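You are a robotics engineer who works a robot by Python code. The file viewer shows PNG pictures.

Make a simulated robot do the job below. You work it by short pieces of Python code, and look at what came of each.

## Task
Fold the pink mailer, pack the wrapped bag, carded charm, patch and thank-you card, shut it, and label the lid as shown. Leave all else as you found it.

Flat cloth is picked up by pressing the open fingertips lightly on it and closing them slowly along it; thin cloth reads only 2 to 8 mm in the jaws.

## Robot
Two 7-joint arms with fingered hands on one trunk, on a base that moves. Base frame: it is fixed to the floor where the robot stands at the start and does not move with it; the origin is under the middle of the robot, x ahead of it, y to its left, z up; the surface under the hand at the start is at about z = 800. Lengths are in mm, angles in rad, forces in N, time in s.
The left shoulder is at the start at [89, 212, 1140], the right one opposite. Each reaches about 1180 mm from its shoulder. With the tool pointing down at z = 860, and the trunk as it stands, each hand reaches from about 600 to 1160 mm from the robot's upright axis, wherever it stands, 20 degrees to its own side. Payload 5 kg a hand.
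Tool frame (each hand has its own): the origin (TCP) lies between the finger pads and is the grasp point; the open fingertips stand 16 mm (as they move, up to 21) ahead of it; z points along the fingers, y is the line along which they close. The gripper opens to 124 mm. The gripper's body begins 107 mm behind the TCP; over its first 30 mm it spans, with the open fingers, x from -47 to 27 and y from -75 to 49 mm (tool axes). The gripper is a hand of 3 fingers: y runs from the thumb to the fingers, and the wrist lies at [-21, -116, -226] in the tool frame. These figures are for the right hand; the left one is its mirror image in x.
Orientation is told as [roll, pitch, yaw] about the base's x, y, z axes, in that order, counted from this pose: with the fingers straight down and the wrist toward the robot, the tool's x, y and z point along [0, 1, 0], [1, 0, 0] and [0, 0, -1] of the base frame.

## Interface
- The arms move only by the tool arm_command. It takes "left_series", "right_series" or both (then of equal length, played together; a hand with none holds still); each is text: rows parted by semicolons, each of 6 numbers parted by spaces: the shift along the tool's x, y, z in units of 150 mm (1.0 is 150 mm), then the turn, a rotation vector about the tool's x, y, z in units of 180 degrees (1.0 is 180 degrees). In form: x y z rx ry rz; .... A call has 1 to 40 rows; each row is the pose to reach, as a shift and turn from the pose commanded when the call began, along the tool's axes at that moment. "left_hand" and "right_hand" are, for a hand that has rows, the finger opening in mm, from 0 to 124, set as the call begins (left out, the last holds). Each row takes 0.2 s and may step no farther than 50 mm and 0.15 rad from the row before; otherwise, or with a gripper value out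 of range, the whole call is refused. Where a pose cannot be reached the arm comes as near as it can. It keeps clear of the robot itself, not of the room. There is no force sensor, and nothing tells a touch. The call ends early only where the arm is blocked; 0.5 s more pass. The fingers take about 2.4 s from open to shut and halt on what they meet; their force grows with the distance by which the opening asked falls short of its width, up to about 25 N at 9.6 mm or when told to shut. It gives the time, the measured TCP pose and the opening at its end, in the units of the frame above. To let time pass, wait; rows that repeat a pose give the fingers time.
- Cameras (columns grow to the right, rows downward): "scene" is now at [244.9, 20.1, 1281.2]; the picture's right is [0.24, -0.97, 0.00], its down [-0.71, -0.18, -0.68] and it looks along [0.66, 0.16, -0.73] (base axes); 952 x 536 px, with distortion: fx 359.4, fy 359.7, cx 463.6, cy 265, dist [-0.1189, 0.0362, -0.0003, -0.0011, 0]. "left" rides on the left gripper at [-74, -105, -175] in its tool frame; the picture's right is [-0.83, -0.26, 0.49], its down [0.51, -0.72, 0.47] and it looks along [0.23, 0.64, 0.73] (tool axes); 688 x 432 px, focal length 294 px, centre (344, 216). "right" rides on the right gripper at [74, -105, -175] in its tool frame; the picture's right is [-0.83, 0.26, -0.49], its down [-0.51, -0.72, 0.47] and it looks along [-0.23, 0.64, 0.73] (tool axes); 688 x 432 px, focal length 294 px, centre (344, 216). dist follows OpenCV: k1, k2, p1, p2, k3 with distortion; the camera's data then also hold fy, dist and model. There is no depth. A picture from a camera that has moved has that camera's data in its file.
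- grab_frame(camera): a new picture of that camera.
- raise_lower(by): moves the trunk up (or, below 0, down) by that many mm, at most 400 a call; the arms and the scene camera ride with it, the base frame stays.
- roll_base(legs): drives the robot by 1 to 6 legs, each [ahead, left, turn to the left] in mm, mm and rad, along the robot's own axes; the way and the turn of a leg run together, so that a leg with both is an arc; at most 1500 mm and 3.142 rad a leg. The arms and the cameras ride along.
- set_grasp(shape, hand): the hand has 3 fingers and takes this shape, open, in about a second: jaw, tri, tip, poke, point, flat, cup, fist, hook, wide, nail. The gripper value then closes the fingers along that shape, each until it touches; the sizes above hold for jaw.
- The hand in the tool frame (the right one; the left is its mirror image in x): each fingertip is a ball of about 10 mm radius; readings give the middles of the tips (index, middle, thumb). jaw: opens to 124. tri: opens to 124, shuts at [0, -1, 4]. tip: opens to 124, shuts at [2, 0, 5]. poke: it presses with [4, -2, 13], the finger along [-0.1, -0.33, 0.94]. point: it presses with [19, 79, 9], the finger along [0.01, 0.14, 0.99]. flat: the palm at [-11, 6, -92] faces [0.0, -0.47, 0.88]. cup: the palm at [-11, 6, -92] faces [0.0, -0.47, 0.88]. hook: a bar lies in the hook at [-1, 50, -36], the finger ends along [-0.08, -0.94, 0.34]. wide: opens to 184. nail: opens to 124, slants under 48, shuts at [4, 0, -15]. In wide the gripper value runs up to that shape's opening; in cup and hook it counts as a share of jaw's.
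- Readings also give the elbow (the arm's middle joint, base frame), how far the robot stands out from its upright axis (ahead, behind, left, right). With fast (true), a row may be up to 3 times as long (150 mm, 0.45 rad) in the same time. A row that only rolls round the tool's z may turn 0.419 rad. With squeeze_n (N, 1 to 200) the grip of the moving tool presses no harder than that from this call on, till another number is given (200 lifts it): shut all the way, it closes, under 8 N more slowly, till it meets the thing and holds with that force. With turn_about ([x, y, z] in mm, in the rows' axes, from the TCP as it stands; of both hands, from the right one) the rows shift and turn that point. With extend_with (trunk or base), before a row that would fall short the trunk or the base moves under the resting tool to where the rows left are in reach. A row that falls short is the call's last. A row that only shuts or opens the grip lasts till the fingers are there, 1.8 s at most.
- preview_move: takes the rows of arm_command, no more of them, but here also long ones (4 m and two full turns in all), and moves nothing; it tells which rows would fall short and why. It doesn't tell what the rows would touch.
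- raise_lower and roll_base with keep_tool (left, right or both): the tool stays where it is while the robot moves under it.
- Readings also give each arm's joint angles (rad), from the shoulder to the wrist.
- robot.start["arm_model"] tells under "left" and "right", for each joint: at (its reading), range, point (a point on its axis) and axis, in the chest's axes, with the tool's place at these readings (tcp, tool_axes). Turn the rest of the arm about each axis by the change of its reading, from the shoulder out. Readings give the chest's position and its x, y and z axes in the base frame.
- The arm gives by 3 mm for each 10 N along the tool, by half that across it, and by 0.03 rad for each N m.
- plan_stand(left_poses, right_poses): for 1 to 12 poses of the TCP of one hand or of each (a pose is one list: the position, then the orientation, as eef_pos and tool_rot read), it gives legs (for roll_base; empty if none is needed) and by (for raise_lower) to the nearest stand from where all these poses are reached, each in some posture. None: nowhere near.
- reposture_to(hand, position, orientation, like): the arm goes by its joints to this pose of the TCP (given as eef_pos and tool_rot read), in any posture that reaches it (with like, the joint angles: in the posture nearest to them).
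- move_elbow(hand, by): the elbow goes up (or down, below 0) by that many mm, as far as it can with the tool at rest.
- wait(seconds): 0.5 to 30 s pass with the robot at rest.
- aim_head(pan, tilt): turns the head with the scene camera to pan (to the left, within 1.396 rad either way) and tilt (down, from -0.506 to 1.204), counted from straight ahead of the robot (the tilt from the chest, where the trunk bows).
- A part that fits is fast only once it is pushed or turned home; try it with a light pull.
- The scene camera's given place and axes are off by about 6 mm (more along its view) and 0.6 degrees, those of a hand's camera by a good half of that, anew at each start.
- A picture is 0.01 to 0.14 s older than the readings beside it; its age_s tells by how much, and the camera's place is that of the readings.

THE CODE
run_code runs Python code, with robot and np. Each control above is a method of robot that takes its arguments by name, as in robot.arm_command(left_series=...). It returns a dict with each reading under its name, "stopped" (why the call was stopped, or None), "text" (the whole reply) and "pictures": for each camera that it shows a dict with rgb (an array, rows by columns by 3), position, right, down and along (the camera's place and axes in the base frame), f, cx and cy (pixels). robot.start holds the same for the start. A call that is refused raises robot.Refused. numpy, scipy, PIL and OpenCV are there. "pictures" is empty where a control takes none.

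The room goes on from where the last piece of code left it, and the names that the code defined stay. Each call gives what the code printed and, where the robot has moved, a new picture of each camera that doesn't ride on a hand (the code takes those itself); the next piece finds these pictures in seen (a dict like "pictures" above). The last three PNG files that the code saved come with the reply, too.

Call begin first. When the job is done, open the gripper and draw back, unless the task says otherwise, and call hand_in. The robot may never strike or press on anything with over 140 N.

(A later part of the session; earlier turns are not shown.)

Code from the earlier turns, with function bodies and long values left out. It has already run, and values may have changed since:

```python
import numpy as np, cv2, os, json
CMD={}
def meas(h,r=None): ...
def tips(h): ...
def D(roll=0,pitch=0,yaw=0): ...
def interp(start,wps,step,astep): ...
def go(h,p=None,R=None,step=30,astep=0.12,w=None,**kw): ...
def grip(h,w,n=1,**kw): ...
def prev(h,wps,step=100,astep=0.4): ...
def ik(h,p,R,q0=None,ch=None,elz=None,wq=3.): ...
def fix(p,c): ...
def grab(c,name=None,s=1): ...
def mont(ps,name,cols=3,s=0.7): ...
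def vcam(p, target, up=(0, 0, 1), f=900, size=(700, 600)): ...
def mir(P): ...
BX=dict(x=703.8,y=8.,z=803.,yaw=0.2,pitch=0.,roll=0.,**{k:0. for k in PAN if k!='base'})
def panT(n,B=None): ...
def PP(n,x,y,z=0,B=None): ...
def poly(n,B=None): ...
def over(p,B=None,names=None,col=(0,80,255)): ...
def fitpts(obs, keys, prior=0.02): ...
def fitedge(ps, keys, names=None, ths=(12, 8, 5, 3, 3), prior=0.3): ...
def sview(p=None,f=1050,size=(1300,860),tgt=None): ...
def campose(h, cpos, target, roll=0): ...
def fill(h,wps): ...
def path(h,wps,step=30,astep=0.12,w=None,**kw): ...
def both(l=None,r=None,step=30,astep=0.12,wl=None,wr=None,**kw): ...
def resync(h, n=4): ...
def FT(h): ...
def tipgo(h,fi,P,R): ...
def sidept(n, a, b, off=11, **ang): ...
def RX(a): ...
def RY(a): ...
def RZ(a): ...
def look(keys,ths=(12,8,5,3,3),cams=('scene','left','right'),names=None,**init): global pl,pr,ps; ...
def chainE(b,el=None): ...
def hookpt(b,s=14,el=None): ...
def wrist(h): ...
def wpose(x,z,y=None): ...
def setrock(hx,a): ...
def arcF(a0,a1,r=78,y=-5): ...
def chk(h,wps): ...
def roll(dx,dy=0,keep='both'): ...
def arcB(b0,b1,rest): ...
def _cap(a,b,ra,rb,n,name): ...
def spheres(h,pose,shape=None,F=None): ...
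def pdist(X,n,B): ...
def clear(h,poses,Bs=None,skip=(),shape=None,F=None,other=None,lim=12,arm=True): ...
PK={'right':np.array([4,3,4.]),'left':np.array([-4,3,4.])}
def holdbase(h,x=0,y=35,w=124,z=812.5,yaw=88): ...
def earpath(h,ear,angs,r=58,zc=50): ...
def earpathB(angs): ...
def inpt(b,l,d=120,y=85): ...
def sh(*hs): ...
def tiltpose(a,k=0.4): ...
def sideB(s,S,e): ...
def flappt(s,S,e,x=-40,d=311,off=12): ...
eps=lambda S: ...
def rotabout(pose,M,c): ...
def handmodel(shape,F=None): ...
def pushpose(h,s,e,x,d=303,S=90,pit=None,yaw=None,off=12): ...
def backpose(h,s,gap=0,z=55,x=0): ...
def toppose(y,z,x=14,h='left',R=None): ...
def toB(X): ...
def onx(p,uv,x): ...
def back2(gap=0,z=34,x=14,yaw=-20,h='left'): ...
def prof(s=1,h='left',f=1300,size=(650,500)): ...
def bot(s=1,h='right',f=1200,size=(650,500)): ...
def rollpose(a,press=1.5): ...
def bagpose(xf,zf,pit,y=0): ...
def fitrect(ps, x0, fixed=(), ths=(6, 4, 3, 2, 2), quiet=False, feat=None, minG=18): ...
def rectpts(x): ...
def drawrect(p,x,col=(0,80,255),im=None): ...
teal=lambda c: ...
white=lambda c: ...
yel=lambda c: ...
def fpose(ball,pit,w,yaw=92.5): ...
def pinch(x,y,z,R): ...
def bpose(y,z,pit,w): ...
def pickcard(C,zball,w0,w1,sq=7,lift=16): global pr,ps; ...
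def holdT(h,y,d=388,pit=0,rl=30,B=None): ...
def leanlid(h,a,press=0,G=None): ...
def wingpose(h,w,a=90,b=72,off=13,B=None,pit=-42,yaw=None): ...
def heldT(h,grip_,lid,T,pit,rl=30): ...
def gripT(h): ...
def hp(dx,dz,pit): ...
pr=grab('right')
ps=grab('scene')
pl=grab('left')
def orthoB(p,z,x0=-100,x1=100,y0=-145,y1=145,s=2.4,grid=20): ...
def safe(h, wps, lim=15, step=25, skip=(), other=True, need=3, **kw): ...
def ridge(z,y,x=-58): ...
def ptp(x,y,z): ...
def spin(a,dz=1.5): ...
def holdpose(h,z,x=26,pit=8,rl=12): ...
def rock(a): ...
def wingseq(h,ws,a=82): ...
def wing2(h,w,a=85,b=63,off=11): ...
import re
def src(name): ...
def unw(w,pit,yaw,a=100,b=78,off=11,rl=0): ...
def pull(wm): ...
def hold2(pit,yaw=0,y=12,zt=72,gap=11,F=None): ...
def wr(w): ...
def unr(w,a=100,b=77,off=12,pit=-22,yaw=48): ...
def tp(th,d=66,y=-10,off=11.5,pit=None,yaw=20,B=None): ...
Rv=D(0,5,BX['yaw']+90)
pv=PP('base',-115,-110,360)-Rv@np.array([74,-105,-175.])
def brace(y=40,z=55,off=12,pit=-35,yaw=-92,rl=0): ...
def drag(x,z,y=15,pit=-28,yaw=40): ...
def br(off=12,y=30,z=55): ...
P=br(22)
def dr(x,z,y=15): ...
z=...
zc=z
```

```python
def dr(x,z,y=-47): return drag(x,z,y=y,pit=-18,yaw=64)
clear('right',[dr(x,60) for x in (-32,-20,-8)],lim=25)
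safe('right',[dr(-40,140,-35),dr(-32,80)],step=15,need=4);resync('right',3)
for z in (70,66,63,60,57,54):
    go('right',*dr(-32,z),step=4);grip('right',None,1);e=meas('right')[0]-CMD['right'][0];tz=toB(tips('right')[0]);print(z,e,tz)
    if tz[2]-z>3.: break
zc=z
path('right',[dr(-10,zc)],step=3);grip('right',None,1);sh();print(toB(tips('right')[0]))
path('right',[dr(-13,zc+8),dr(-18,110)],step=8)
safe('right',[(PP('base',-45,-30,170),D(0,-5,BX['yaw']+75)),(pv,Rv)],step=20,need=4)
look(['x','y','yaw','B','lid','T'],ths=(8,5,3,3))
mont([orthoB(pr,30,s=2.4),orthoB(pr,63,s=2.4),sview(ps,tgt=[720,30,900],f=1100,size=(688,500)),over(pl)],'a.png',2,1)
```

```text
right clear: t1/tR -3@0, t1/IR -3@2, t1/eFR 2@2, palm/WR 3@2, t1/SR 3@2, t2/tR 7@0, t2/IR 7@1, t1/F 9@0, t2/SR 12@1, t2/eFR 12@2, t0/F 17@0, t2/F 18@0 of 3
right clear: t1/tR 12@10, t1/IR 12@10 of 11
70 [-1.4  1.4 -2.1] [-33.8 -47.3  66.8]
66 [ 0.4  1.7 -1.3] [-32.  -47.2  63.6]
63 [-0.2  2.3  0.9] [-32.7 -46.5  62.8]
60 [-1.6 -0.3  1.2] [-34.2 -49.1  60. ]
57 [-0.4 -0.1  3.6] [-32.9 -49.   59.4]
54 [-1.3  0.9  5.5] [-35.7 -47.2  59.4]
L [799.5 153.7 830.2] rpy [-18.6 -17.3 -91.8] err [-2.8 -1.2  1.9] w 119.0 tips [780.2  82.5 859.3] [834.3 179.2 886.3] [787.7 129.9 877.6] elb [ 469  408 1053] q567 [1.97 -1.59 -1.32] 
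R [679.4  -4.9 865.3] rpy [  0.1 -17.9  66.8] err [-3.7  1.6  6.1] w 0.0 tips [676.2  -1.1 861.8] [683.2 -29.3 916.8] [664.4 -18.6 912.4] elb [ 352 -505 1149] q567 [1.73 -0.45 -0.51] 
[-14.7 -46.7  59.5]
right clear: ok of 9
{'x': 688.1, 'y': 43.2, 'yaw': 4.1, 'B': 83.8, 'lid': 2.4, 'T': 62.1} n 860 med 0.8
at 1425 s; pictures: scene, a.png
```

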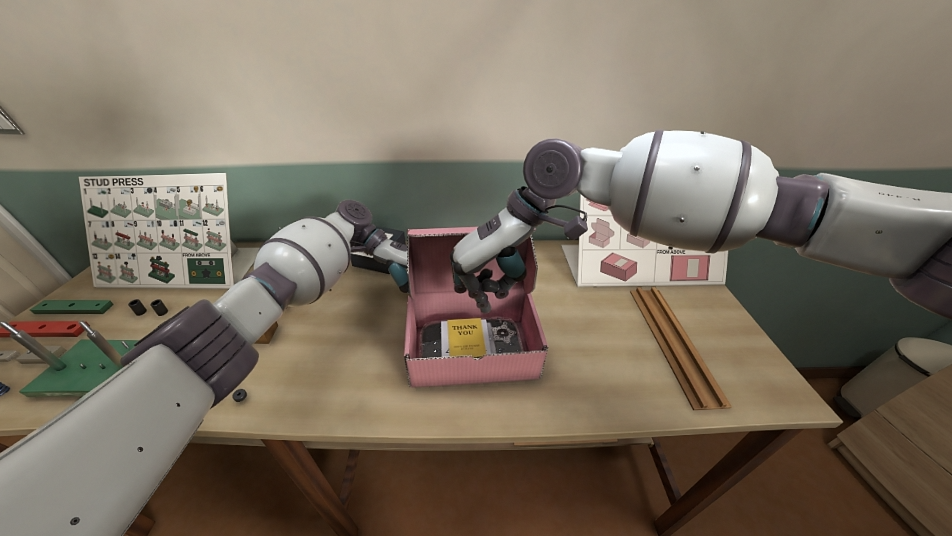

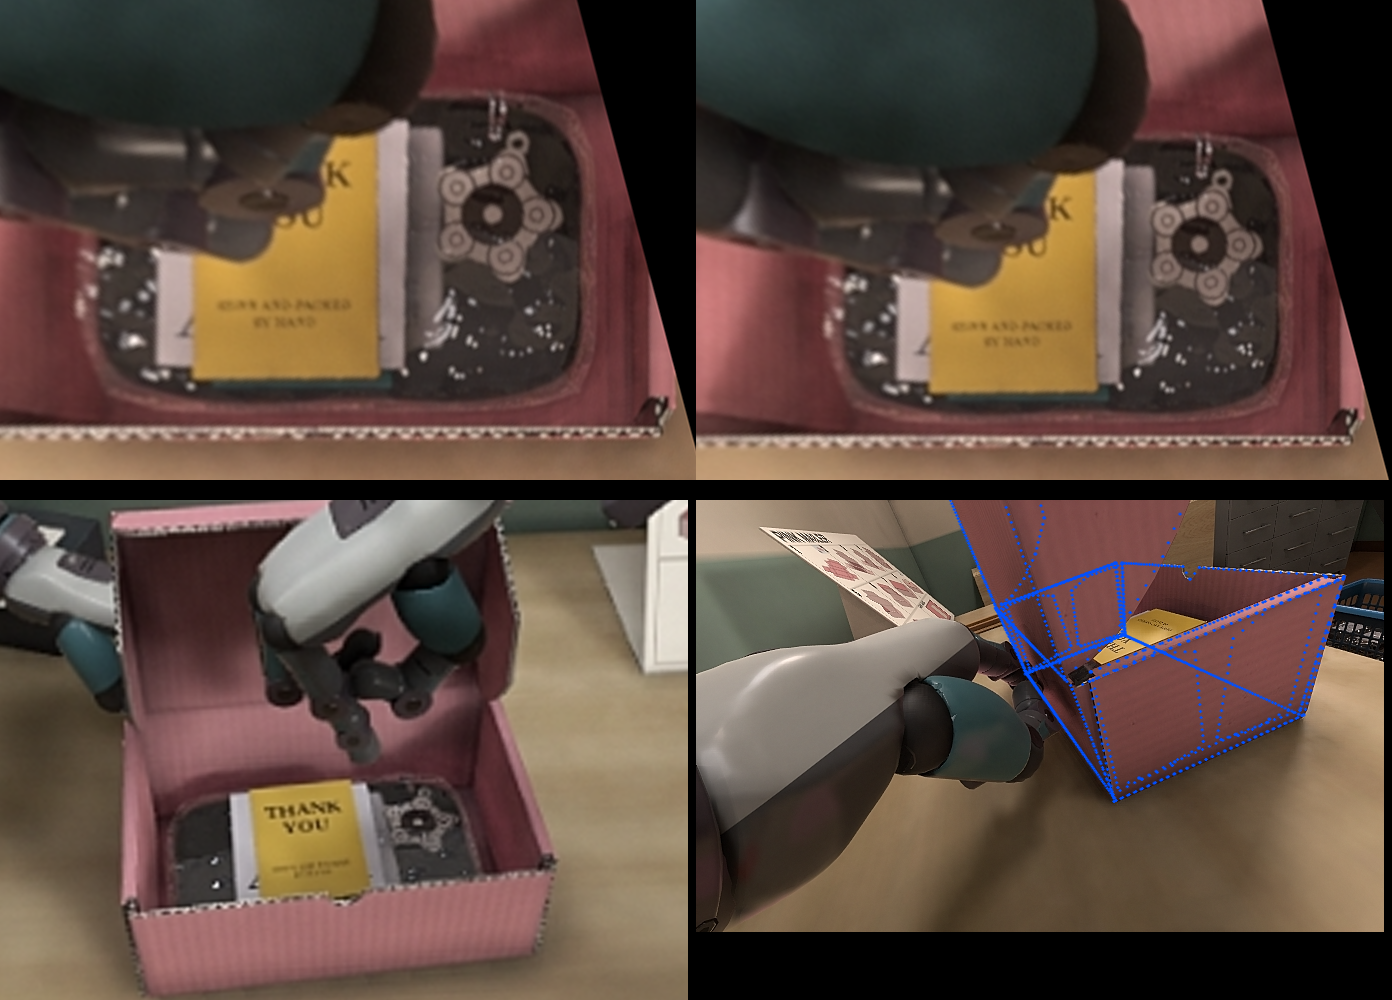

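```python
import io,contextlib
def minclear(h,poses,Bs=None,skip=(),lim=30,**kw):
    b=io.StringIO()
    with contextlib.redirect_stdout(b): clear(h,poses,Bs,skip=skip,lim=lim,arm=False,**kw)
    m=re.findall(r'(\S+) (-?\d+)@',b.getvalue())
    return (int(m[0][1]),m[0][0]) if m else (lim,'')
res=[]
for x0 in (0,15,30):
  for pit_ in (-27,-32):
    for yw in (0,15,30,45):
        res.append((minclear('right',[drag(x,58,y=-46,pit=pit_,yaw=yw) for x in (x0,x0+20)]),x0,pit_,yw))
for r in sorted(res,reverse=True)[:10]: print(r)
```

```text
((14, 'm1/lid'), 30, -32, 0)
((11, 't2/F'), 15, -27, 15)
((11, 'palm/WR'), 15, -32, 30)
((9, 't2/F'), 15, -27, 0)
((9, 'palm/WR'), 15, -27, 30)
((9, 'm1/lid'), 30, -27, 0)
((9, 'm1/lid'), 30, -32, 15)
((6, 't2/F'), 15, -32, 15)
((5, 'm1/lid'), 30, -27, 15)
((4, 't1/F'), 0, -27, 30)
at 1425 s; pictures: none, as the robot has not moved
```

```python
def dr(x,z,y=-45): return drag(x,z,y=y,pit=-31,yaw=14)
print(minclear('right',[dr(x,57) for x in (21,30,40)]))
safe('right',[(PP('base',-55,-30,175),D(0,-20,BX['yaw']+50)),dr(-30,135),dr(10,100),dr(21,78)],step=15,need=6,lim=20);resync('right',3)
for z in (68,65,62,59,56,53):
    go('right',*dr(21,z),step=4);grip('right',None,1);e=meas('right')[0]-CMD['right'][0];tz=toB(tips('right')[0]);print(z,e,tz)
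    if tz[2]-z>2.5: break
zc=z;im0=grab('right')
path('right',[dr(41,zc)],step=3);grip('right',None,1);sh();print(toB(tips('right')[0]));im1=grab('right')
look(['x','y','yaw'],ths=(8,5,3,3))
mont([im0,im1,sview(ps,tgt=[720,30,900],f=1100,size=(688,500)),over(pl)],'a.png',2,1)
```

```text
(12, 't2/F')
right clear: t1/F 17@17 of 19
68 [-0.4 -0.1 -0.6] [ 18.5 -44.3  65.8]
65 [-0.6  0.   0.2] [ 18.2 -44.1  63.6]
62 [ 0.1 -0.4  0.7] [ 18.9 -44.6  61.1]
59 [-0.4  0.6  0.4] [ 18.4 -43.6  57.8]
56 [-1.2  0.1  2.8] [ 20.2 -44.6  58.6]
L [799.7 152.8 829.8] rpy [-18.7 -17.3 -91.8] err [-2.6 -2.1  1.5] w 119.0 tips [780.4  81.6 859. ] [834.6 178.3 885.9] [788.  129.  877.2] elb [ 469  405 1052] q567 [1.97 -1.59 -1.32] 
R [727.9  -5.2 860.8] rpy [ -0.  -31.   18.1] err [-1.1 -1.2  0.6] w 0.0 tips [730.9  -0.2 858.5] [701.5 -27.5 906.3] [697.5  -6.7 902.5] elb [ 325 -478 1033] q567 [-0.06 -0.88 1.30] 
[ 39.7 -46.4  56.2]
{'x': 688.2, 'y': 44.0, 'yaw': 3.9} n 798 med 0.78
at 1438 s; pictures: scene, a.png
```

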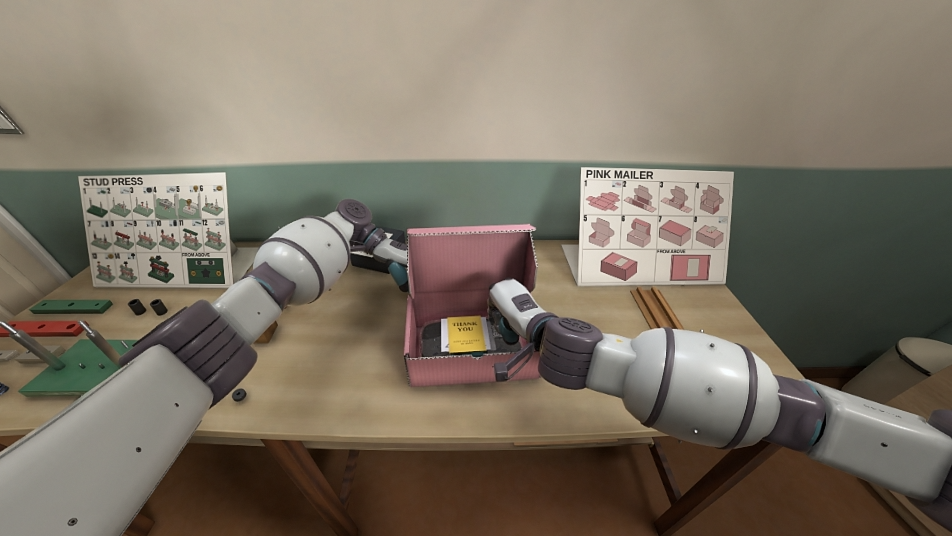

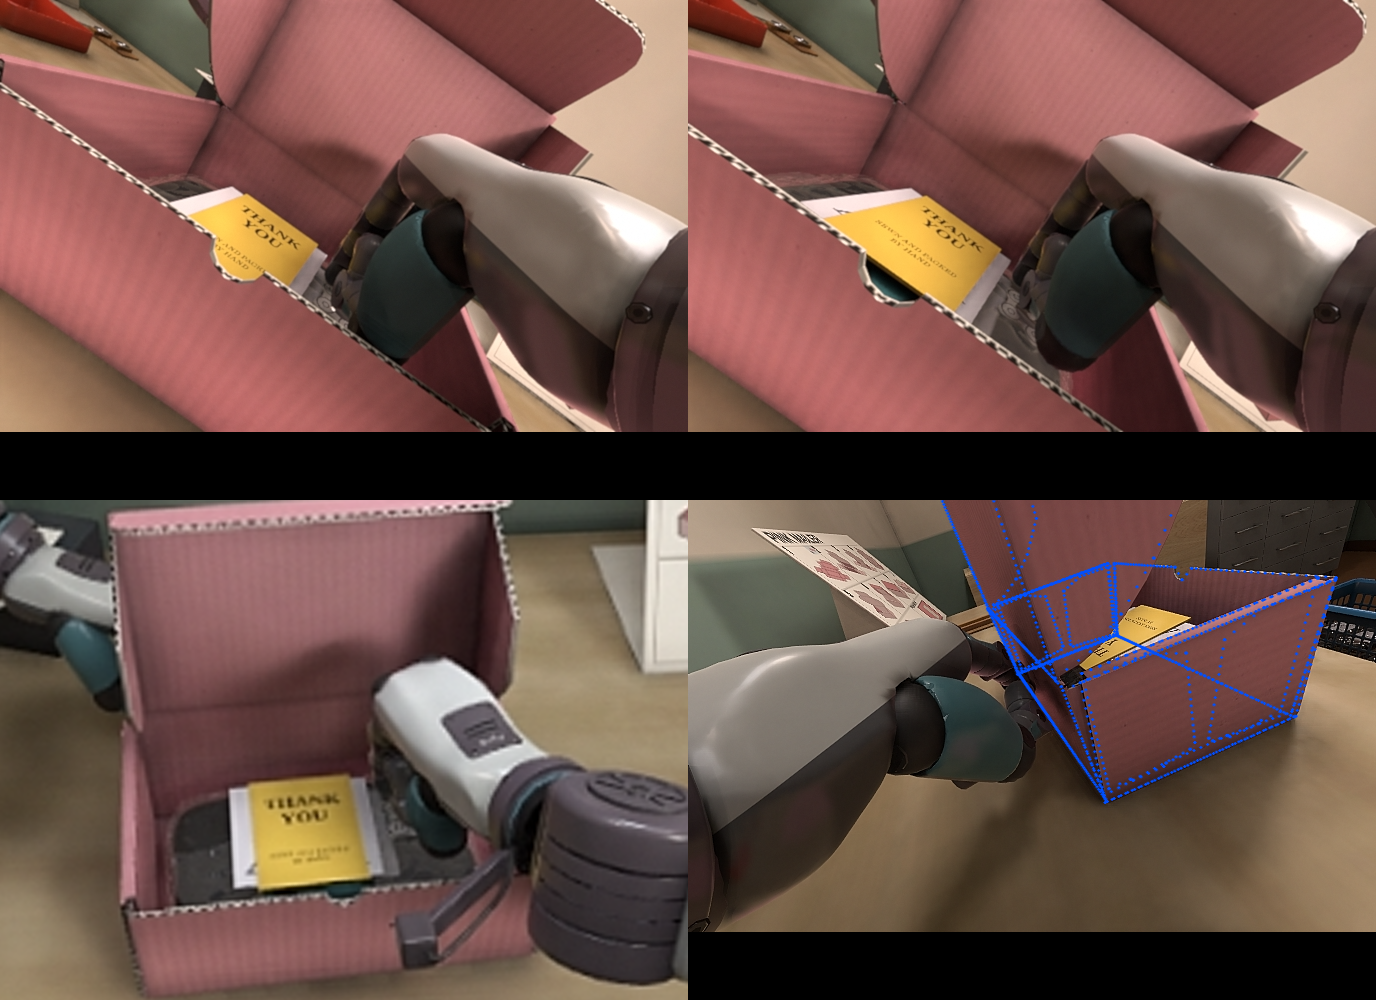

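```python
path('right',[dr(39,66),dr(25,90)],step=6)
safe('right',[dr(-30,135),(PP('base',-55,-30,175),D(0,-20,BX['yaw']+50)),(pv,Rv)],step=20,need=4)
look(['x','y','yaw','B','lid','T'],ths=(8,5,3,3))
mont([orthoB(pr,30,s=2.4),orthoB(pr,63,s=2.4),sview(ps,tgt=[720,30,900],f=1100,size=(688,500)),over(pl)],'a.png',2,1)
```

```text
right clear: ok of 17
{'x': 688.1, 'y': 43.6, 'yaw': 4.3, 'B': 84.4, 'lid': 1.6, 'T': 62.5} n 869 med 0.9
at 1444 s; pictures: scene, a.png
```

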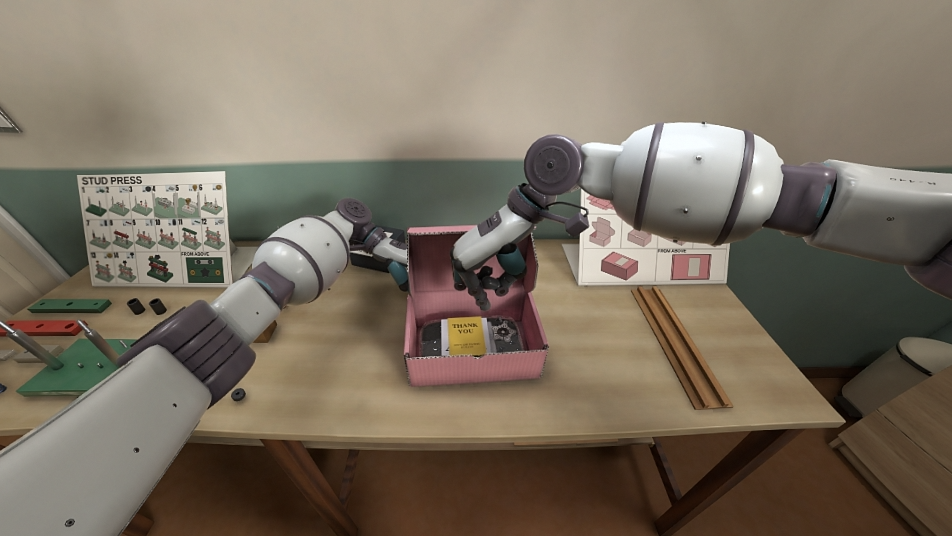

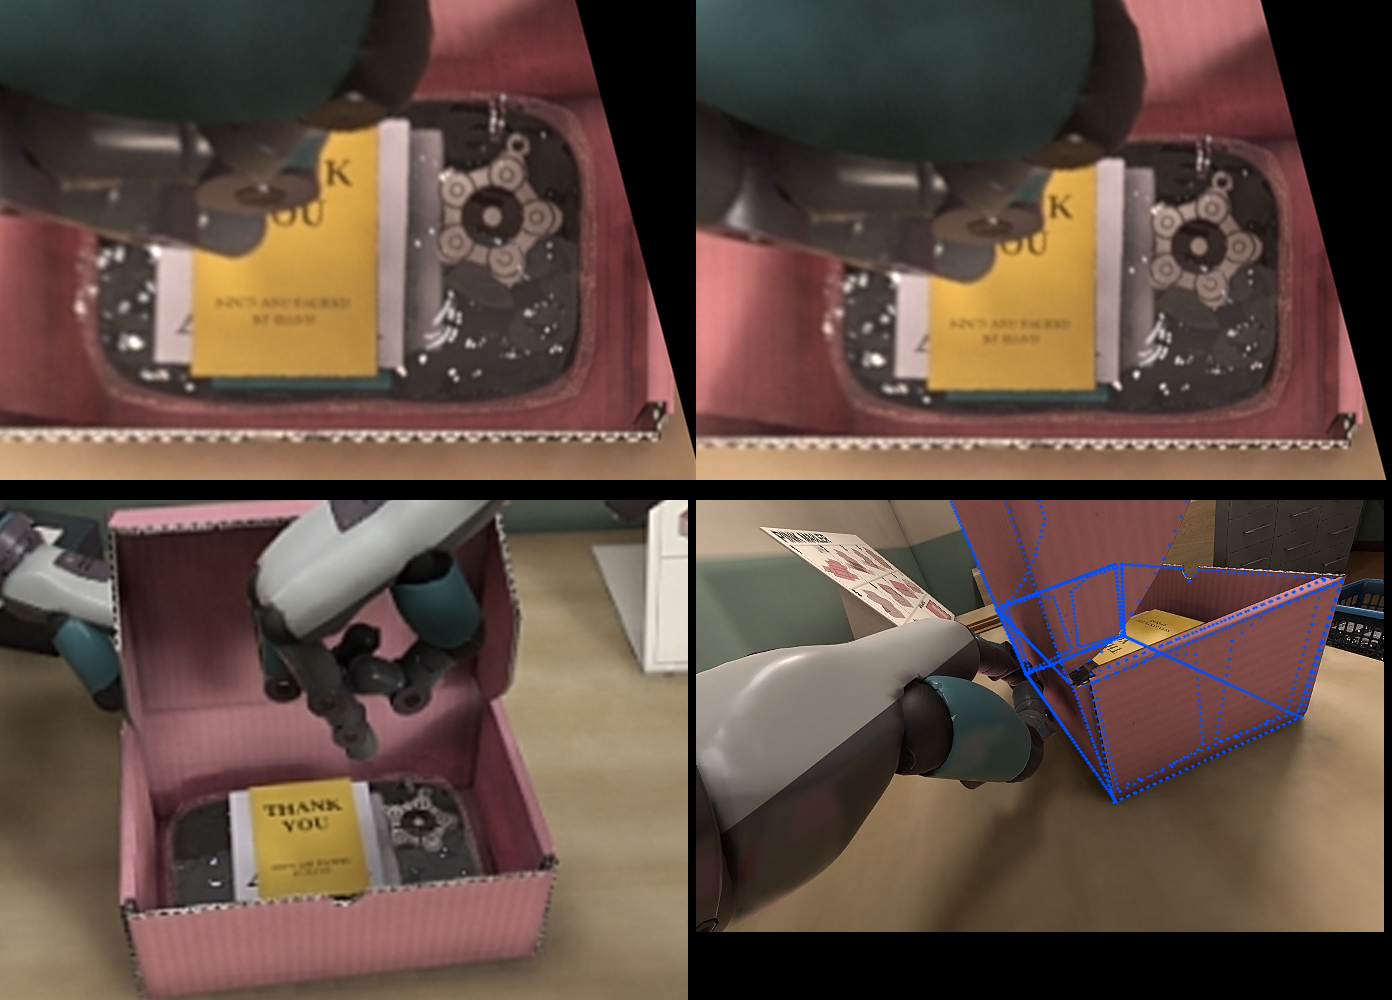

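```python
def thL(L): return float(np.interp(L,[0,8,58,90],[63,64,99,99]))
def cl(L,th=None,d0=48,y=8,off=11.5,yaw0=68,pit=-28,B=None):
    th=thL(L) if th is None else th;B=dict(B or BX,lid=L,T=th)
    be=B['B']+L+th-180;rho=0.7*be;d=d0-10*np.radians(be-rho+9)
    R=RZ(B['yaw'])@RY(-rho)@D(0,pit,yaw0)
    return (PP('T',326.5+d,y,-off,B)-R@PK['right'],R),B
Ls=np.arange(2,76,6)
for yaw0 in (55,68,80):
    PB=[cl(L,yaw0=yaw0) for L in Ls]
    clear('right',[x[0] for x in PB],[x[1] for x in PB],skip=[('i0','T')],other=CMD['left'],lim=22)
    q=None
    for P,_ in PB[::4]:
        q,e,pts=ik('right',*P,q);print('   ',P[0],q,round(e,1),pts[3],pts[5])
print([(L,toB(PP('T',406,0,0,dict(BX,lid=L,T=thL(L))))[[0,2]]) for L in (55,60,65,70,75)],toB(PP('F',-174,50,1.5)))
clear('left',[br(12,y=15)],lim=22)
```

```text
right clear: i0/F 11@12, t0/F 16@12, t1/F 19@12, t0/T 21@0, t1/T 21@0 of 13
    [ 750.1   50.2 1086.5] [ 2.1  0.8 -1.6  1.7  2.  -0.7 -0.2] 0.0 [ 417.7 -457.9 1259.4] [ 721.2 -135.2 1258.3]
    [ 675.5   44.6 1049.3] [ 1.8  1.  -1.4  2.1  1.2 -0.4  0.2] 0.1 [ 344.1 -523.8 1180.9] [ 575.7 -146.1 1184.8]
    [630.5  41.3 984.9] [ 1.   0.9 -0.9  2.2  0.5 -0.3  0.1] 0.1 [ 234.  -518.1  997.3] [ 479.8 -153.2 1049.5]
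    [612.5  40.  918. ] [ 0.7  0.8 -0.7  2.1  0.2  0.1 -0.2] 0.0 [ 148.6 -480.4  910.4] [ 449.5 -155.4  920.2]
right clear: i0/F 11@12, t0/F 15@12, t1/F 16@12, t0/T 22@0, t1/T 22@0 of 13
    [ 751.3   50.6 1086. ] [ 2.   0.7 -1.5  1.5  2.3 -0.9 -0.5] 0.0 [ 430.9 -440.7 1218.7] [ 764.4 -149.9 1242. ]
    [ 676.8   45.1 1049.4] [ 1.9  0.9 -1.5  2.   1.9 -0.4 -0.6] 0.0 [ 357.2 -515.8 1199. ] [ 621.6 -160.5 1188.7]
    [631.6  41.7 985.6] [ 1.4  1.  -1.3  2.2  1.3 -0.1 -0.6] 0.2 [ 282.4 -542.6 1095.5] [ 518.7 -168.4 1074.3]
    [613.2  40.3 919.1] [ 1.2  1.  -1.3  2.1  1.   0.2 -0.9] 0.0 [ 247.4 -539.6 1045.4] [ 477.1 -171.3  956.7]
right clear: i0/F 11@12, t0/F 16@12, t1/F 17@12 of 13
    [ 752.3   51.2 1085.6] [ 1.9  0.7 -1.4  1.4  2.4 -1.1 -0.8] 0.0 [ 448.1 -412.9 1191.8] [ 806. -154. 1226.]
    [ 677.9   45.7 1049.5] [ 1.8  0.9 -1.3  1.8  2.2 -0.7 -0.9] 0.0 [ 373.3 -495.9 1166.5] [ 666.1 -164.4 1192.5]
    [632.5  42.3 986.3] [ 1.5  1.  -1.3  2.1  2.  -0.3 -1.3] 0.0 [ 304.3 -536.9 1118.1] [ 555.7 -172.6 1098.8]
    [613.9  40.9 920.1] [ 1.1  1.  -1.   2.1  2.  -0.3 -2. ] 0.1 [ 231.2 -525.7 1007. ] [ 503.4 -176.4  992.7]
[(55, array([-72.1, 129.5])), (60, array([-71.8, 114.1])), (65, array([-72.7, 100.2])), (70, array([-72.3,  86.3])), (75, array([-70.8,  72.5]))] [-84.7  50.   96.2]
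left clear: i0/B 1@0, t0/B 6@0, i1/B 12@0, t0/lid 16@0, i1/lid 17@0, t1/B 20@0, i0/lid 20@0 of 1
at 1444 s; pictures: none, as the robot has not moved
```

```python
def thL(L): return float(np.interp(L,[0,8,58,90],[63,64,98,98]))
def CL(L,th=None,**k): return cl(L,th,**dict(dict(yaw0=85,y=18),**k))[0]
P0=CL(BX['lid'],off=22)
safe('right',[(PP('base',-60,-30,260),D(0,-15,BX['yaw']+88)),(PP('base',-30,0,330),D(0,-25,BX['yaw']+85)),(P0[0]+[-5,0,25],P0[1]),P0],step=20,need=4,lim=20)
resync('right',3)
path('right',[CL(BX['lid'],off=13)]+[CL(L) for L in (4,8,12,16,19,22)],step=6);grip('right',None,1);sh()
look(['x','y','yaw','lid','T'],lid=21,T=thL(21),ths=(15,10,6,3));look(['x','y','yaw','B','lid','T'],ths=(5,3))
mont([over(sview(ps,tgt=[700,40,930],f=1000,size=(688,640))),over(pl),over(pr),vcam(pl,PP('base',55,118,100),f=700,size=(688,432))],'a.png',2,1)
```

```text
right clear: i0/T 10@26 of 27
L [799.6 152.8 829.2] rpy [-18.7 -17.3 -91.8] err [-2.7 -2.1  0.9] w 119.0 tips [780.3  81.6 858.4] [834.5 178.2 885.3] [787.8 128.9 876.6] elb [ 468  408 1053] q567 [1.97 -1.59 -1.32] 
R [ 688.9   58.9 1058.5] rpy [ -0.2 -28.   89.6] err [0.4 2.1 0.1] w 0.0 tips [ 683.9   61.7 1055.9] [ 701.5   29.1 1105.7] [ 680.4   31.9 1100.7] elb [ 402 -465 1167] q567 [2.27 -0.85 -0.99] 
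{'x': 686.9, 'y': 43.7, 'yaw': 4.0, 'lid': 17.1, 'T': 80.2} n 782 med 0.91
{'x': 687.6, 'y': 43.8, 'yaw': 4.3, 'B': 87.0, 'lid': 12.8, 'T': 83.4} n 766 med 0.76
at 1453 s; pictures: scene, a.png
```

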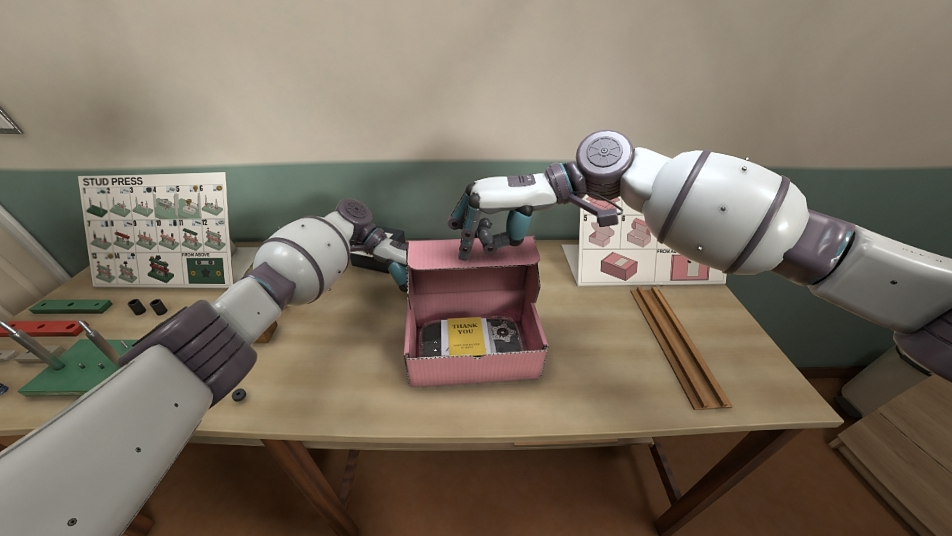

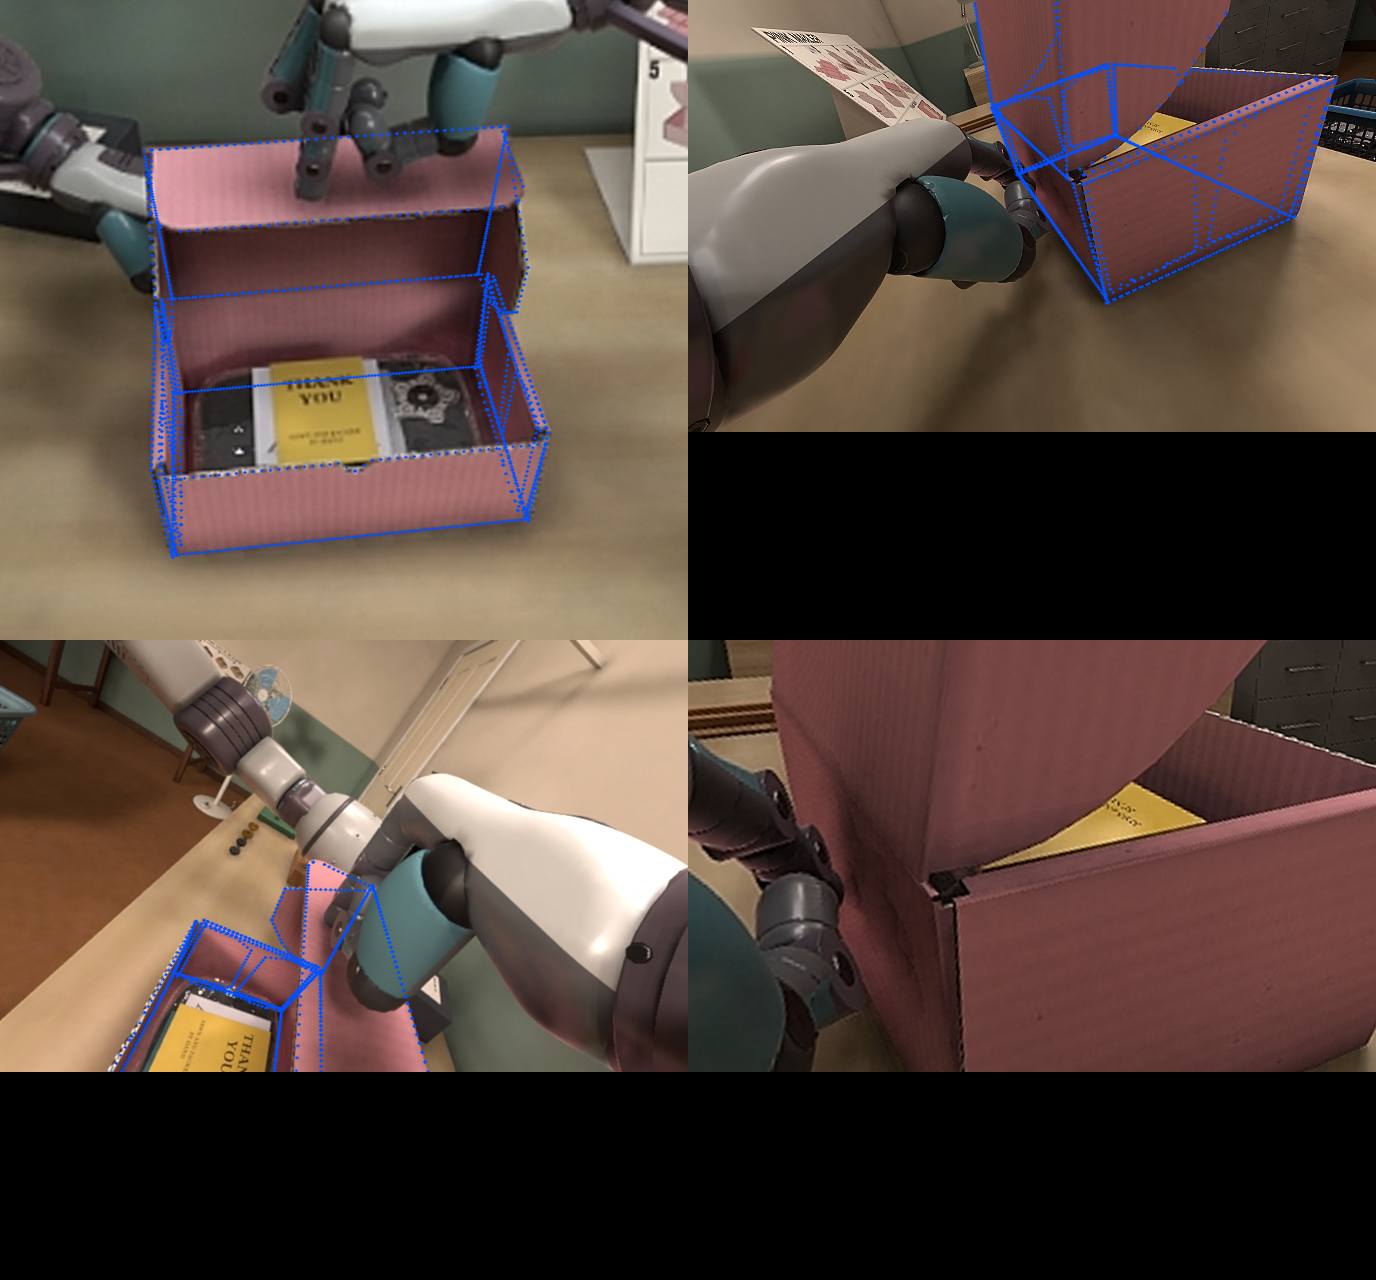

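```python
Rt_,tt_=panT('T');print('finger on T',Rt_.T@(tips('right')[0]-tt_)-[326.5,0,0])
v=vcam(ps,PP('base',55,-118,110),f=3500,size=(688,688));v2=vcam(ps,PP('base',55,118,110),f=3500,size=(688,688))
mont([v,over(v,names=['WR','tR','IR']),v2,over(v2,names=['WL','tL','IL'])],'a.png',2,1)
```

```text
finger on T [ 58.8  18.1 -10.3]
at 1453 s; pictures: a.png
```

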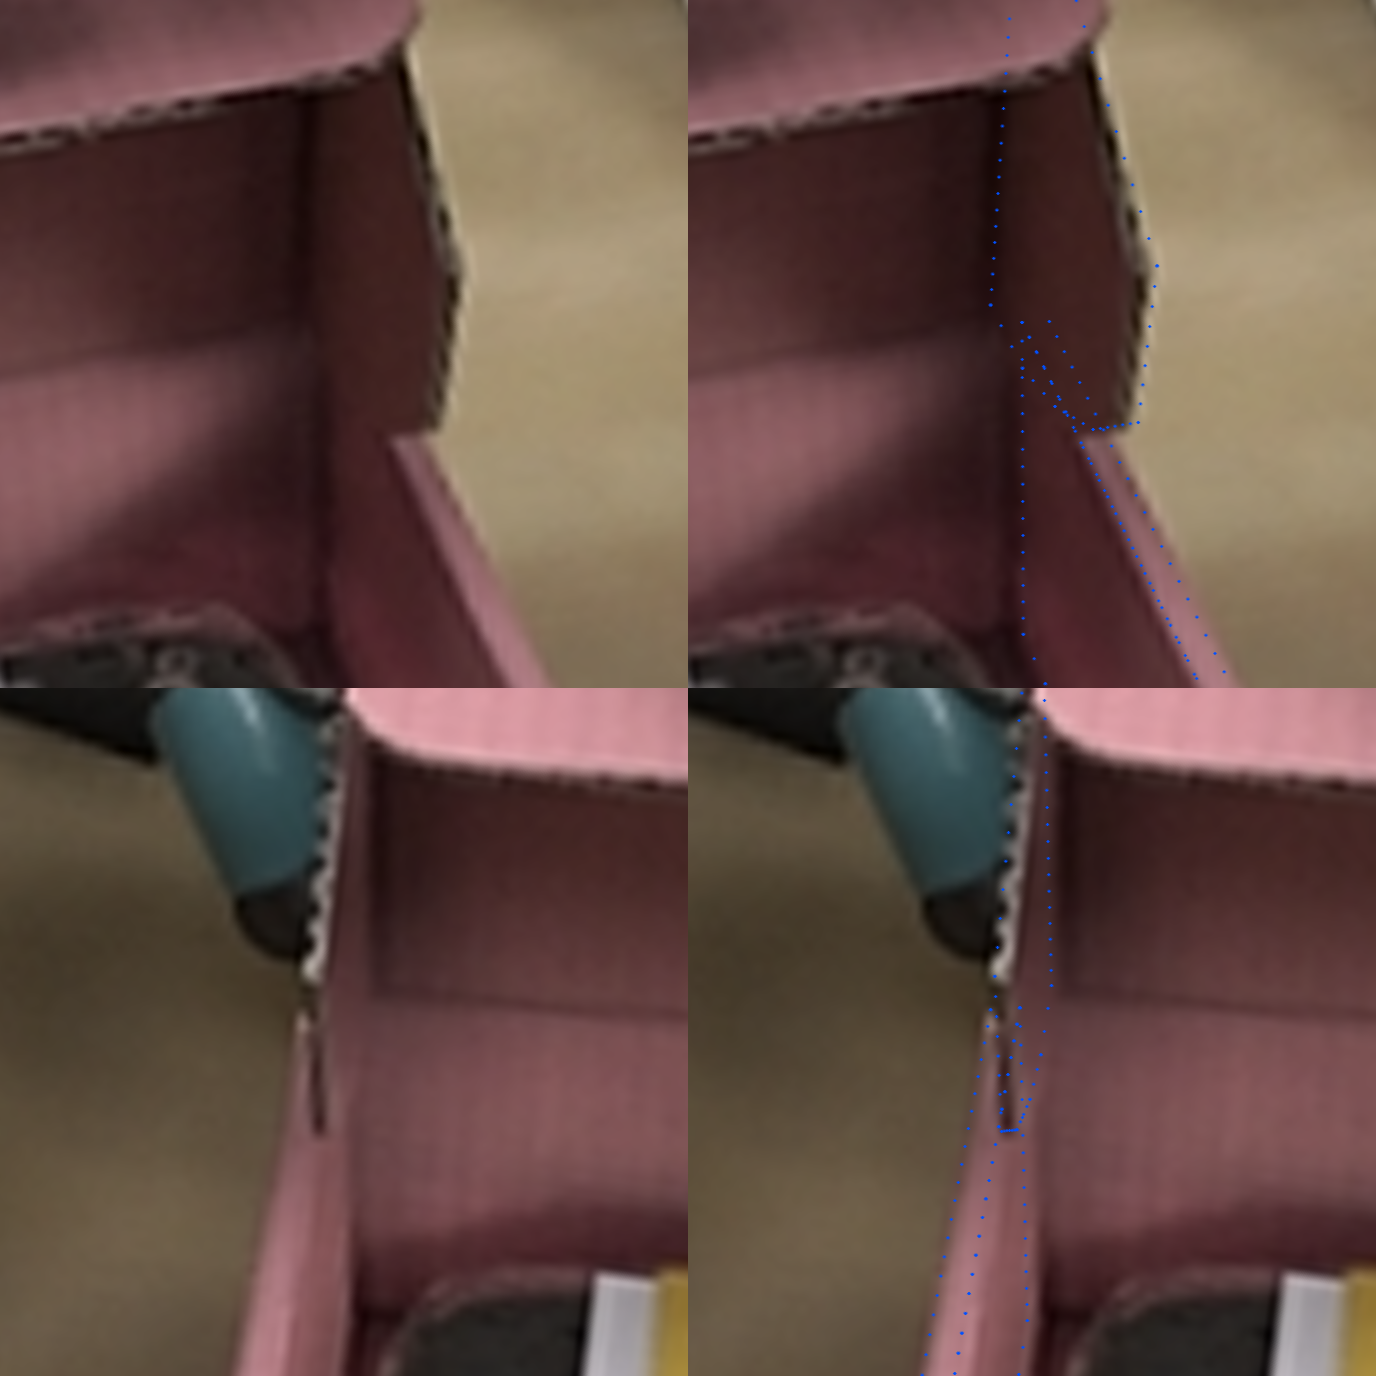

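```python
BX['B']=84.6
path('right',[CL(L) for L in (19,15,11,7)]+[CL(4,off=16),CL(3,off=30)],step=6)
BX.update(lid=8,T=64)
Rvr=D(0,-42,BX['yaw']+3);pvr=PP('base',-125,-118,128)-Rvr@np.array([74,-105,-175.])
Rvl=D(0,-42,BX['yaw']-3);pvl=PP('base',-125,118,128)-Rvl@np.array([-74,-105,-175.])
print(toB(pvr),toB(pvl))
look(['x','y','yaw','B','lid','T'],ths=(12,8,5,3))
P=br(22)
wl=[P,(P[0]+[5,30,25],P[1]),(P[0]+[10,130,70],P[1]),(np.array([760,330,960.]),D(0,-28,-60)),(pvl+[0,30,20],Rvl),(pvl,Rvl)]
wr_=[(CMD['right'][0]+[-20,-60,25],None),(PP('base',20,-220,260),D(0,-30,50)),(pvr+[0,-30,40],Rvr),(pvr,Rvr)]
for h,w in (('left',wl),('right',wr_)):
    clear(h,interp(CMD[h],fill(h,w),12,.15),lim=20);print(prev(h,fill(h,w)).split('\n')[0])
```

```text
[  73.7 -181.7   68.2] [ 73.7 181.7  68.2]
{'x': 687.9, 'y': 43.8, 'yaw': 4.5, 'B': 87.3, 'lid': 2.6, 'T': 69.2} n 878 med 0.84
left clear: i0/B 10@0, t0/B 18@0, i0/lid 20@6 of 36
every row is in reach
right clear: i0/T 13@12 of 41
every row is in reach
at 1457 s; pictures: scene
```

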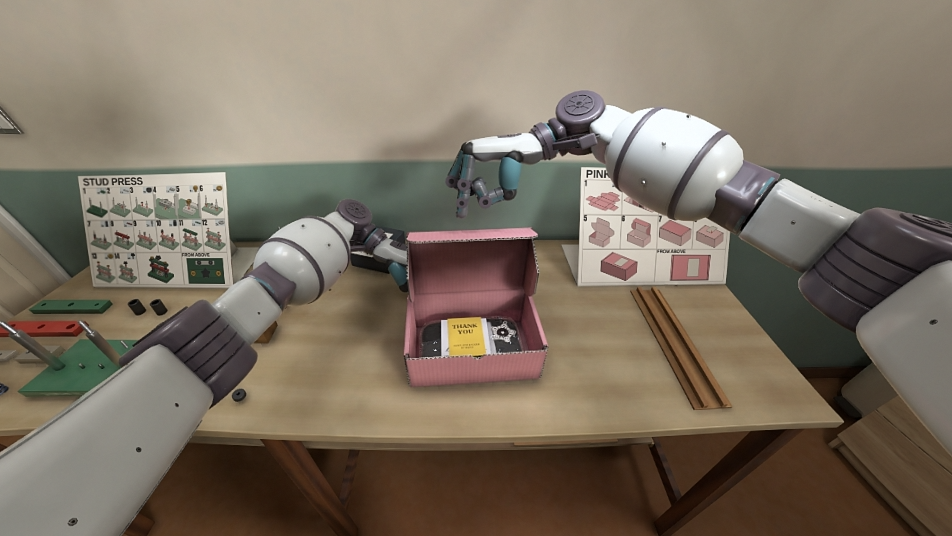

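```python
wr_[0]=(CMD['right'][0]+[-15,-60,35],None)
path('left',wl,step=22);path('right',wr_,step=25);resync('left',2);resync('right',2);sh()
look(['x','y','yaw','B','F','lid','T','WL','WR'],ths=(8,5,3,3))
def roots(name='a.png',f=2200):
    a=vcam(pl,PP('base',70,118,112),f=f,size=(688,688));b=vcam(pr,PP('base',70,-118,112),f=f,size=(688,688))
    mont([a,b,pl,pr],name,2,1);print(toB(pl['position']),toB(pr['position']))
roots()
```

```text
L [747.6 229.1 870.2] rpy [  0.  -42.    0.9] err [0. 0. 0.] w 119.0 tips [804.8 211.8 922.4] [694.7 240.8 915.7] [753.9 206.6 919.2] elb [136 417 794] q567 [-0.30 -0.80 0.61] 
R [ 773.1 -131.2  870.6] rpy [  0.1 -42.1   7.6] err [0. 0. 0.] w 0.0 tips [ 775.4 -125.5  867.8] [ 735.1 -149.5  909.1] [ 735.9 -128.   905.1] elb [ 240 -509  993] q567 [-0.35 -0.77 1.41] 
{'x': 688.3, 'y': 42.6, 'yaw': 4.1, 'B': 88.8, 'F': 85.6, 'lid': -0.5, 'T': 71.2, 'WL': 91.0, 'WR': 92.0} n 716 med 0.67
[-122.4  119.6  125. ] [-130.2 -118.3  132.8]
at 1468 s; pictures: scene, a.png
```

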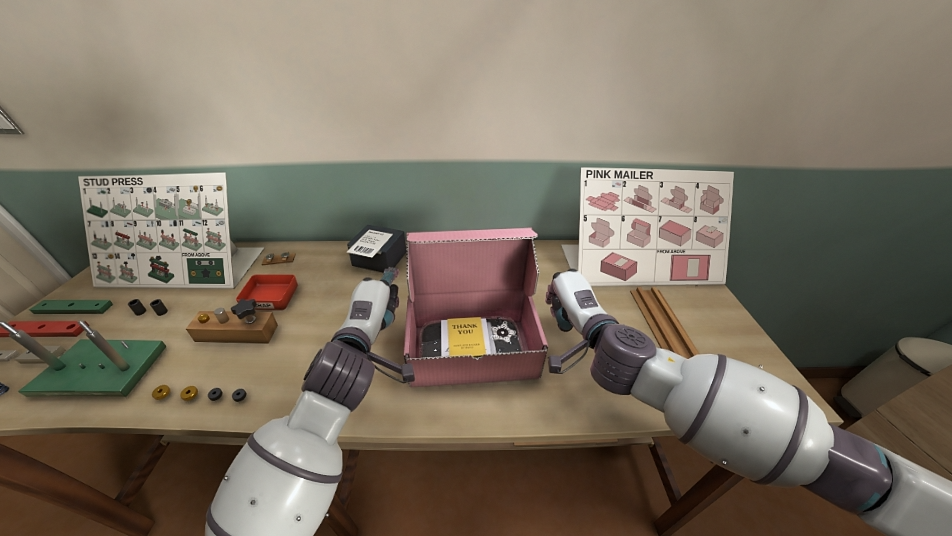

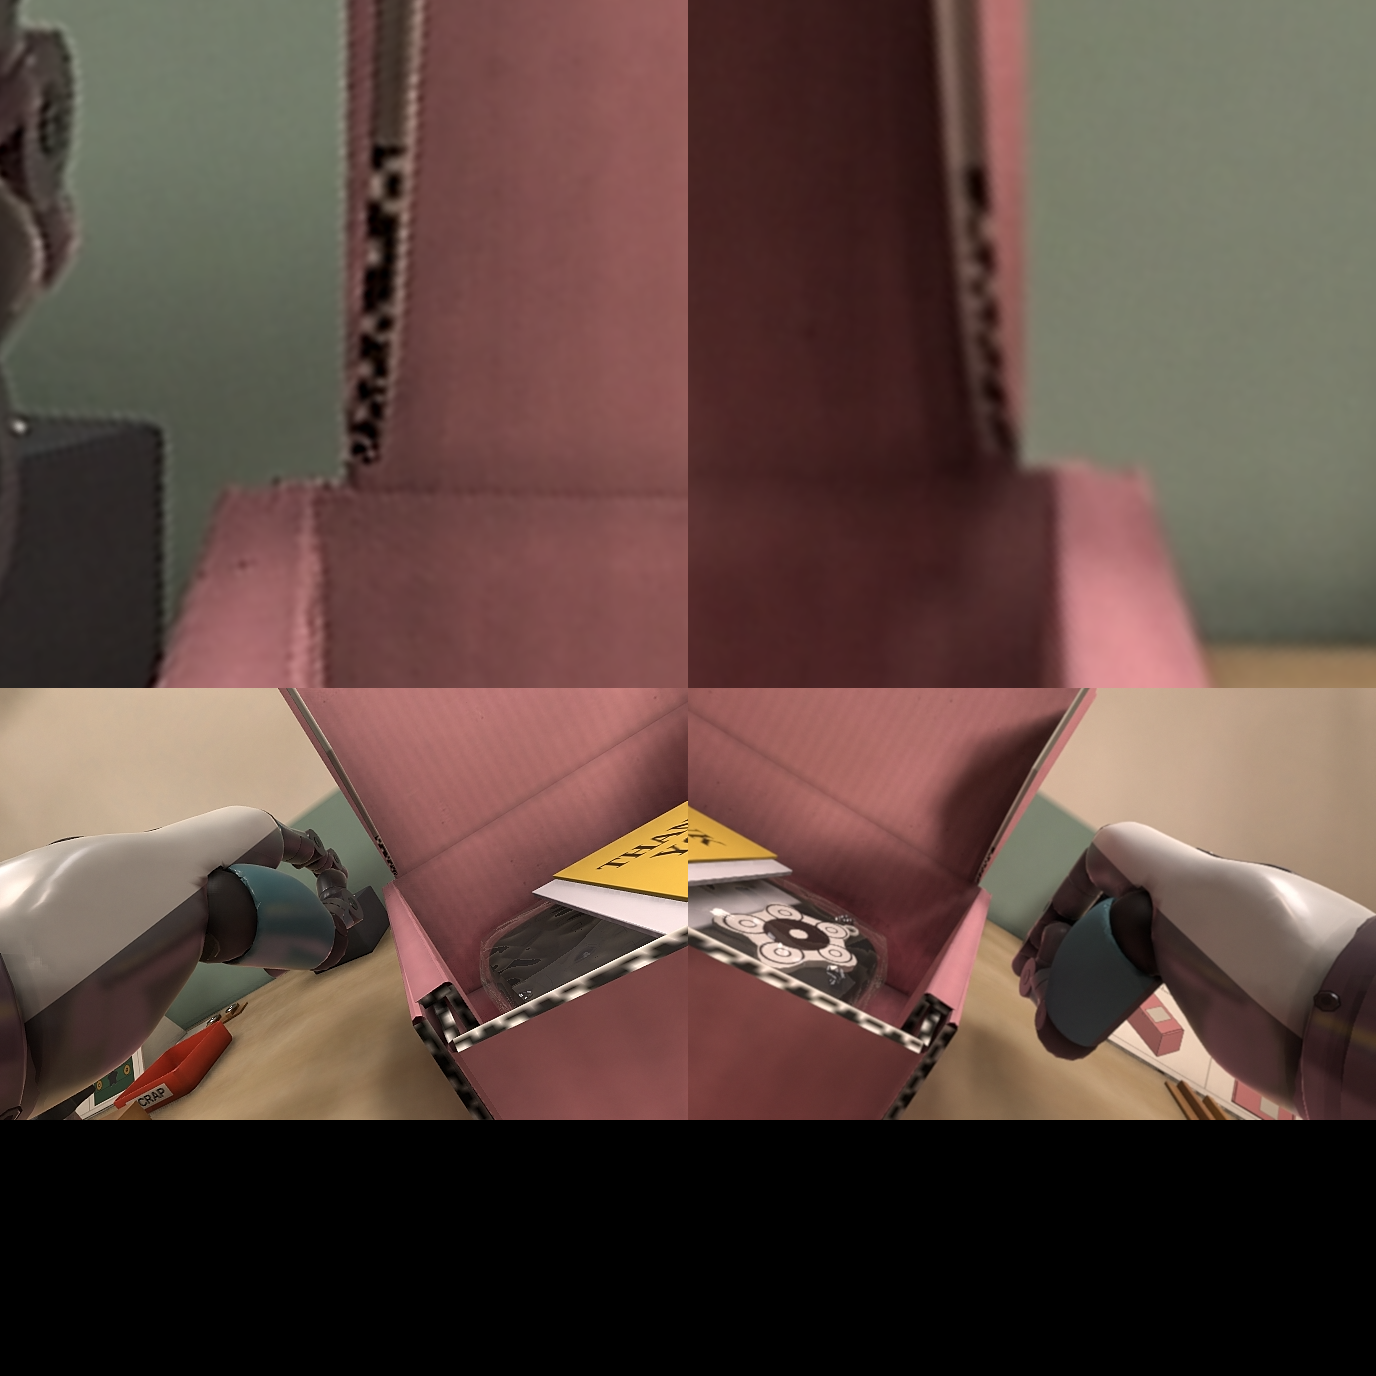

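```python
BX['B']=87.5;BX['lid']=1.5;BX['T']=68
Bb=dict(BX);BX['B']=84.5
P=br(22,y=22);Pb=br(14,y=22);BX.update(Bb)
safe('left',[(pvl+[0,30,20],Rvl),(np.array([760,330,960.]),D(0,-28,-60)),(P[0]+[10,130,70],P[1]),(P[0]+[5,30,25],P[1]),P],step=22,lim=20,need=5)
resync('left',3);go('left',*Pb,step=4)
def CL(L,th=None,**k): return cl(L,th,**dict(dict(yaw0=85,y=18,pit=-36),**k))[0]
PB=[cl(L,68,d0=24,yaw0=85,y=18,pit=-36) for L in np.arange(2,63,10)]
clear('right',[x[0] for x in PB],[x[1] for x in PB],skip=[('i0','T')],other=CMD['left'],lim=22)
P0=CL(BX['lid'],68,d0=24,off=24)
safe('right',[(pvr+[0,-30,40],Rvr),(PP('base',20,-220,270),D(0,-32,50)),(P0[0]+[-15,-110,45],D(0,-34,80)),(P0[0]+[-5,0,22],P0[1]),P0],step=24,need=4,lim=20)
resync('right',3)
look(['x','y','yaw','B','lid','T'],ths=(8,5,3));sh()
mont([over(sview(ps,tgt=[700,40,930],f=1000,size=(688,640))),over(pl),over(pr)],'a.png',2,1)
```

```text
left clear: i0/B 13@35 of 36
right clear: i0/lid 12@6, t1/T 15@0, t0/T 19@0 of 7
right clear: i0/T 13@43 of 44
{'x': 687.6, 'y': 44.1, 'yaw': 4.3, 'B': 87.2, 'lid': 2.3, 'T': 69.9} n 904 med 0.65
L [801.  144.4 825.8] rpy [-18.6 -17.  -90.8] err [-0.5  0.2 -2.1] w 119.0 tips [783.   72.7 854.6] [835.4 170.3 882.1] [789.6 120.1 873. ] elb [ 471  407 1053] q567 [1.98 -1.55 -1.30] 
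R [ 765.1   61.8 1082.4] rpy [ 19.2 -32.8  77.7] err [0. 0. 0.] w 0.0 tips [ 759.2   64.6 1080.8] [ 788.7   26.6 1120.7] [ 767.2   30.3 1122.2] elb [ 442 -410 1156] q567 [2.48 -1.05 -0.96]
at 1482 s; pictures: scene, a.png
```

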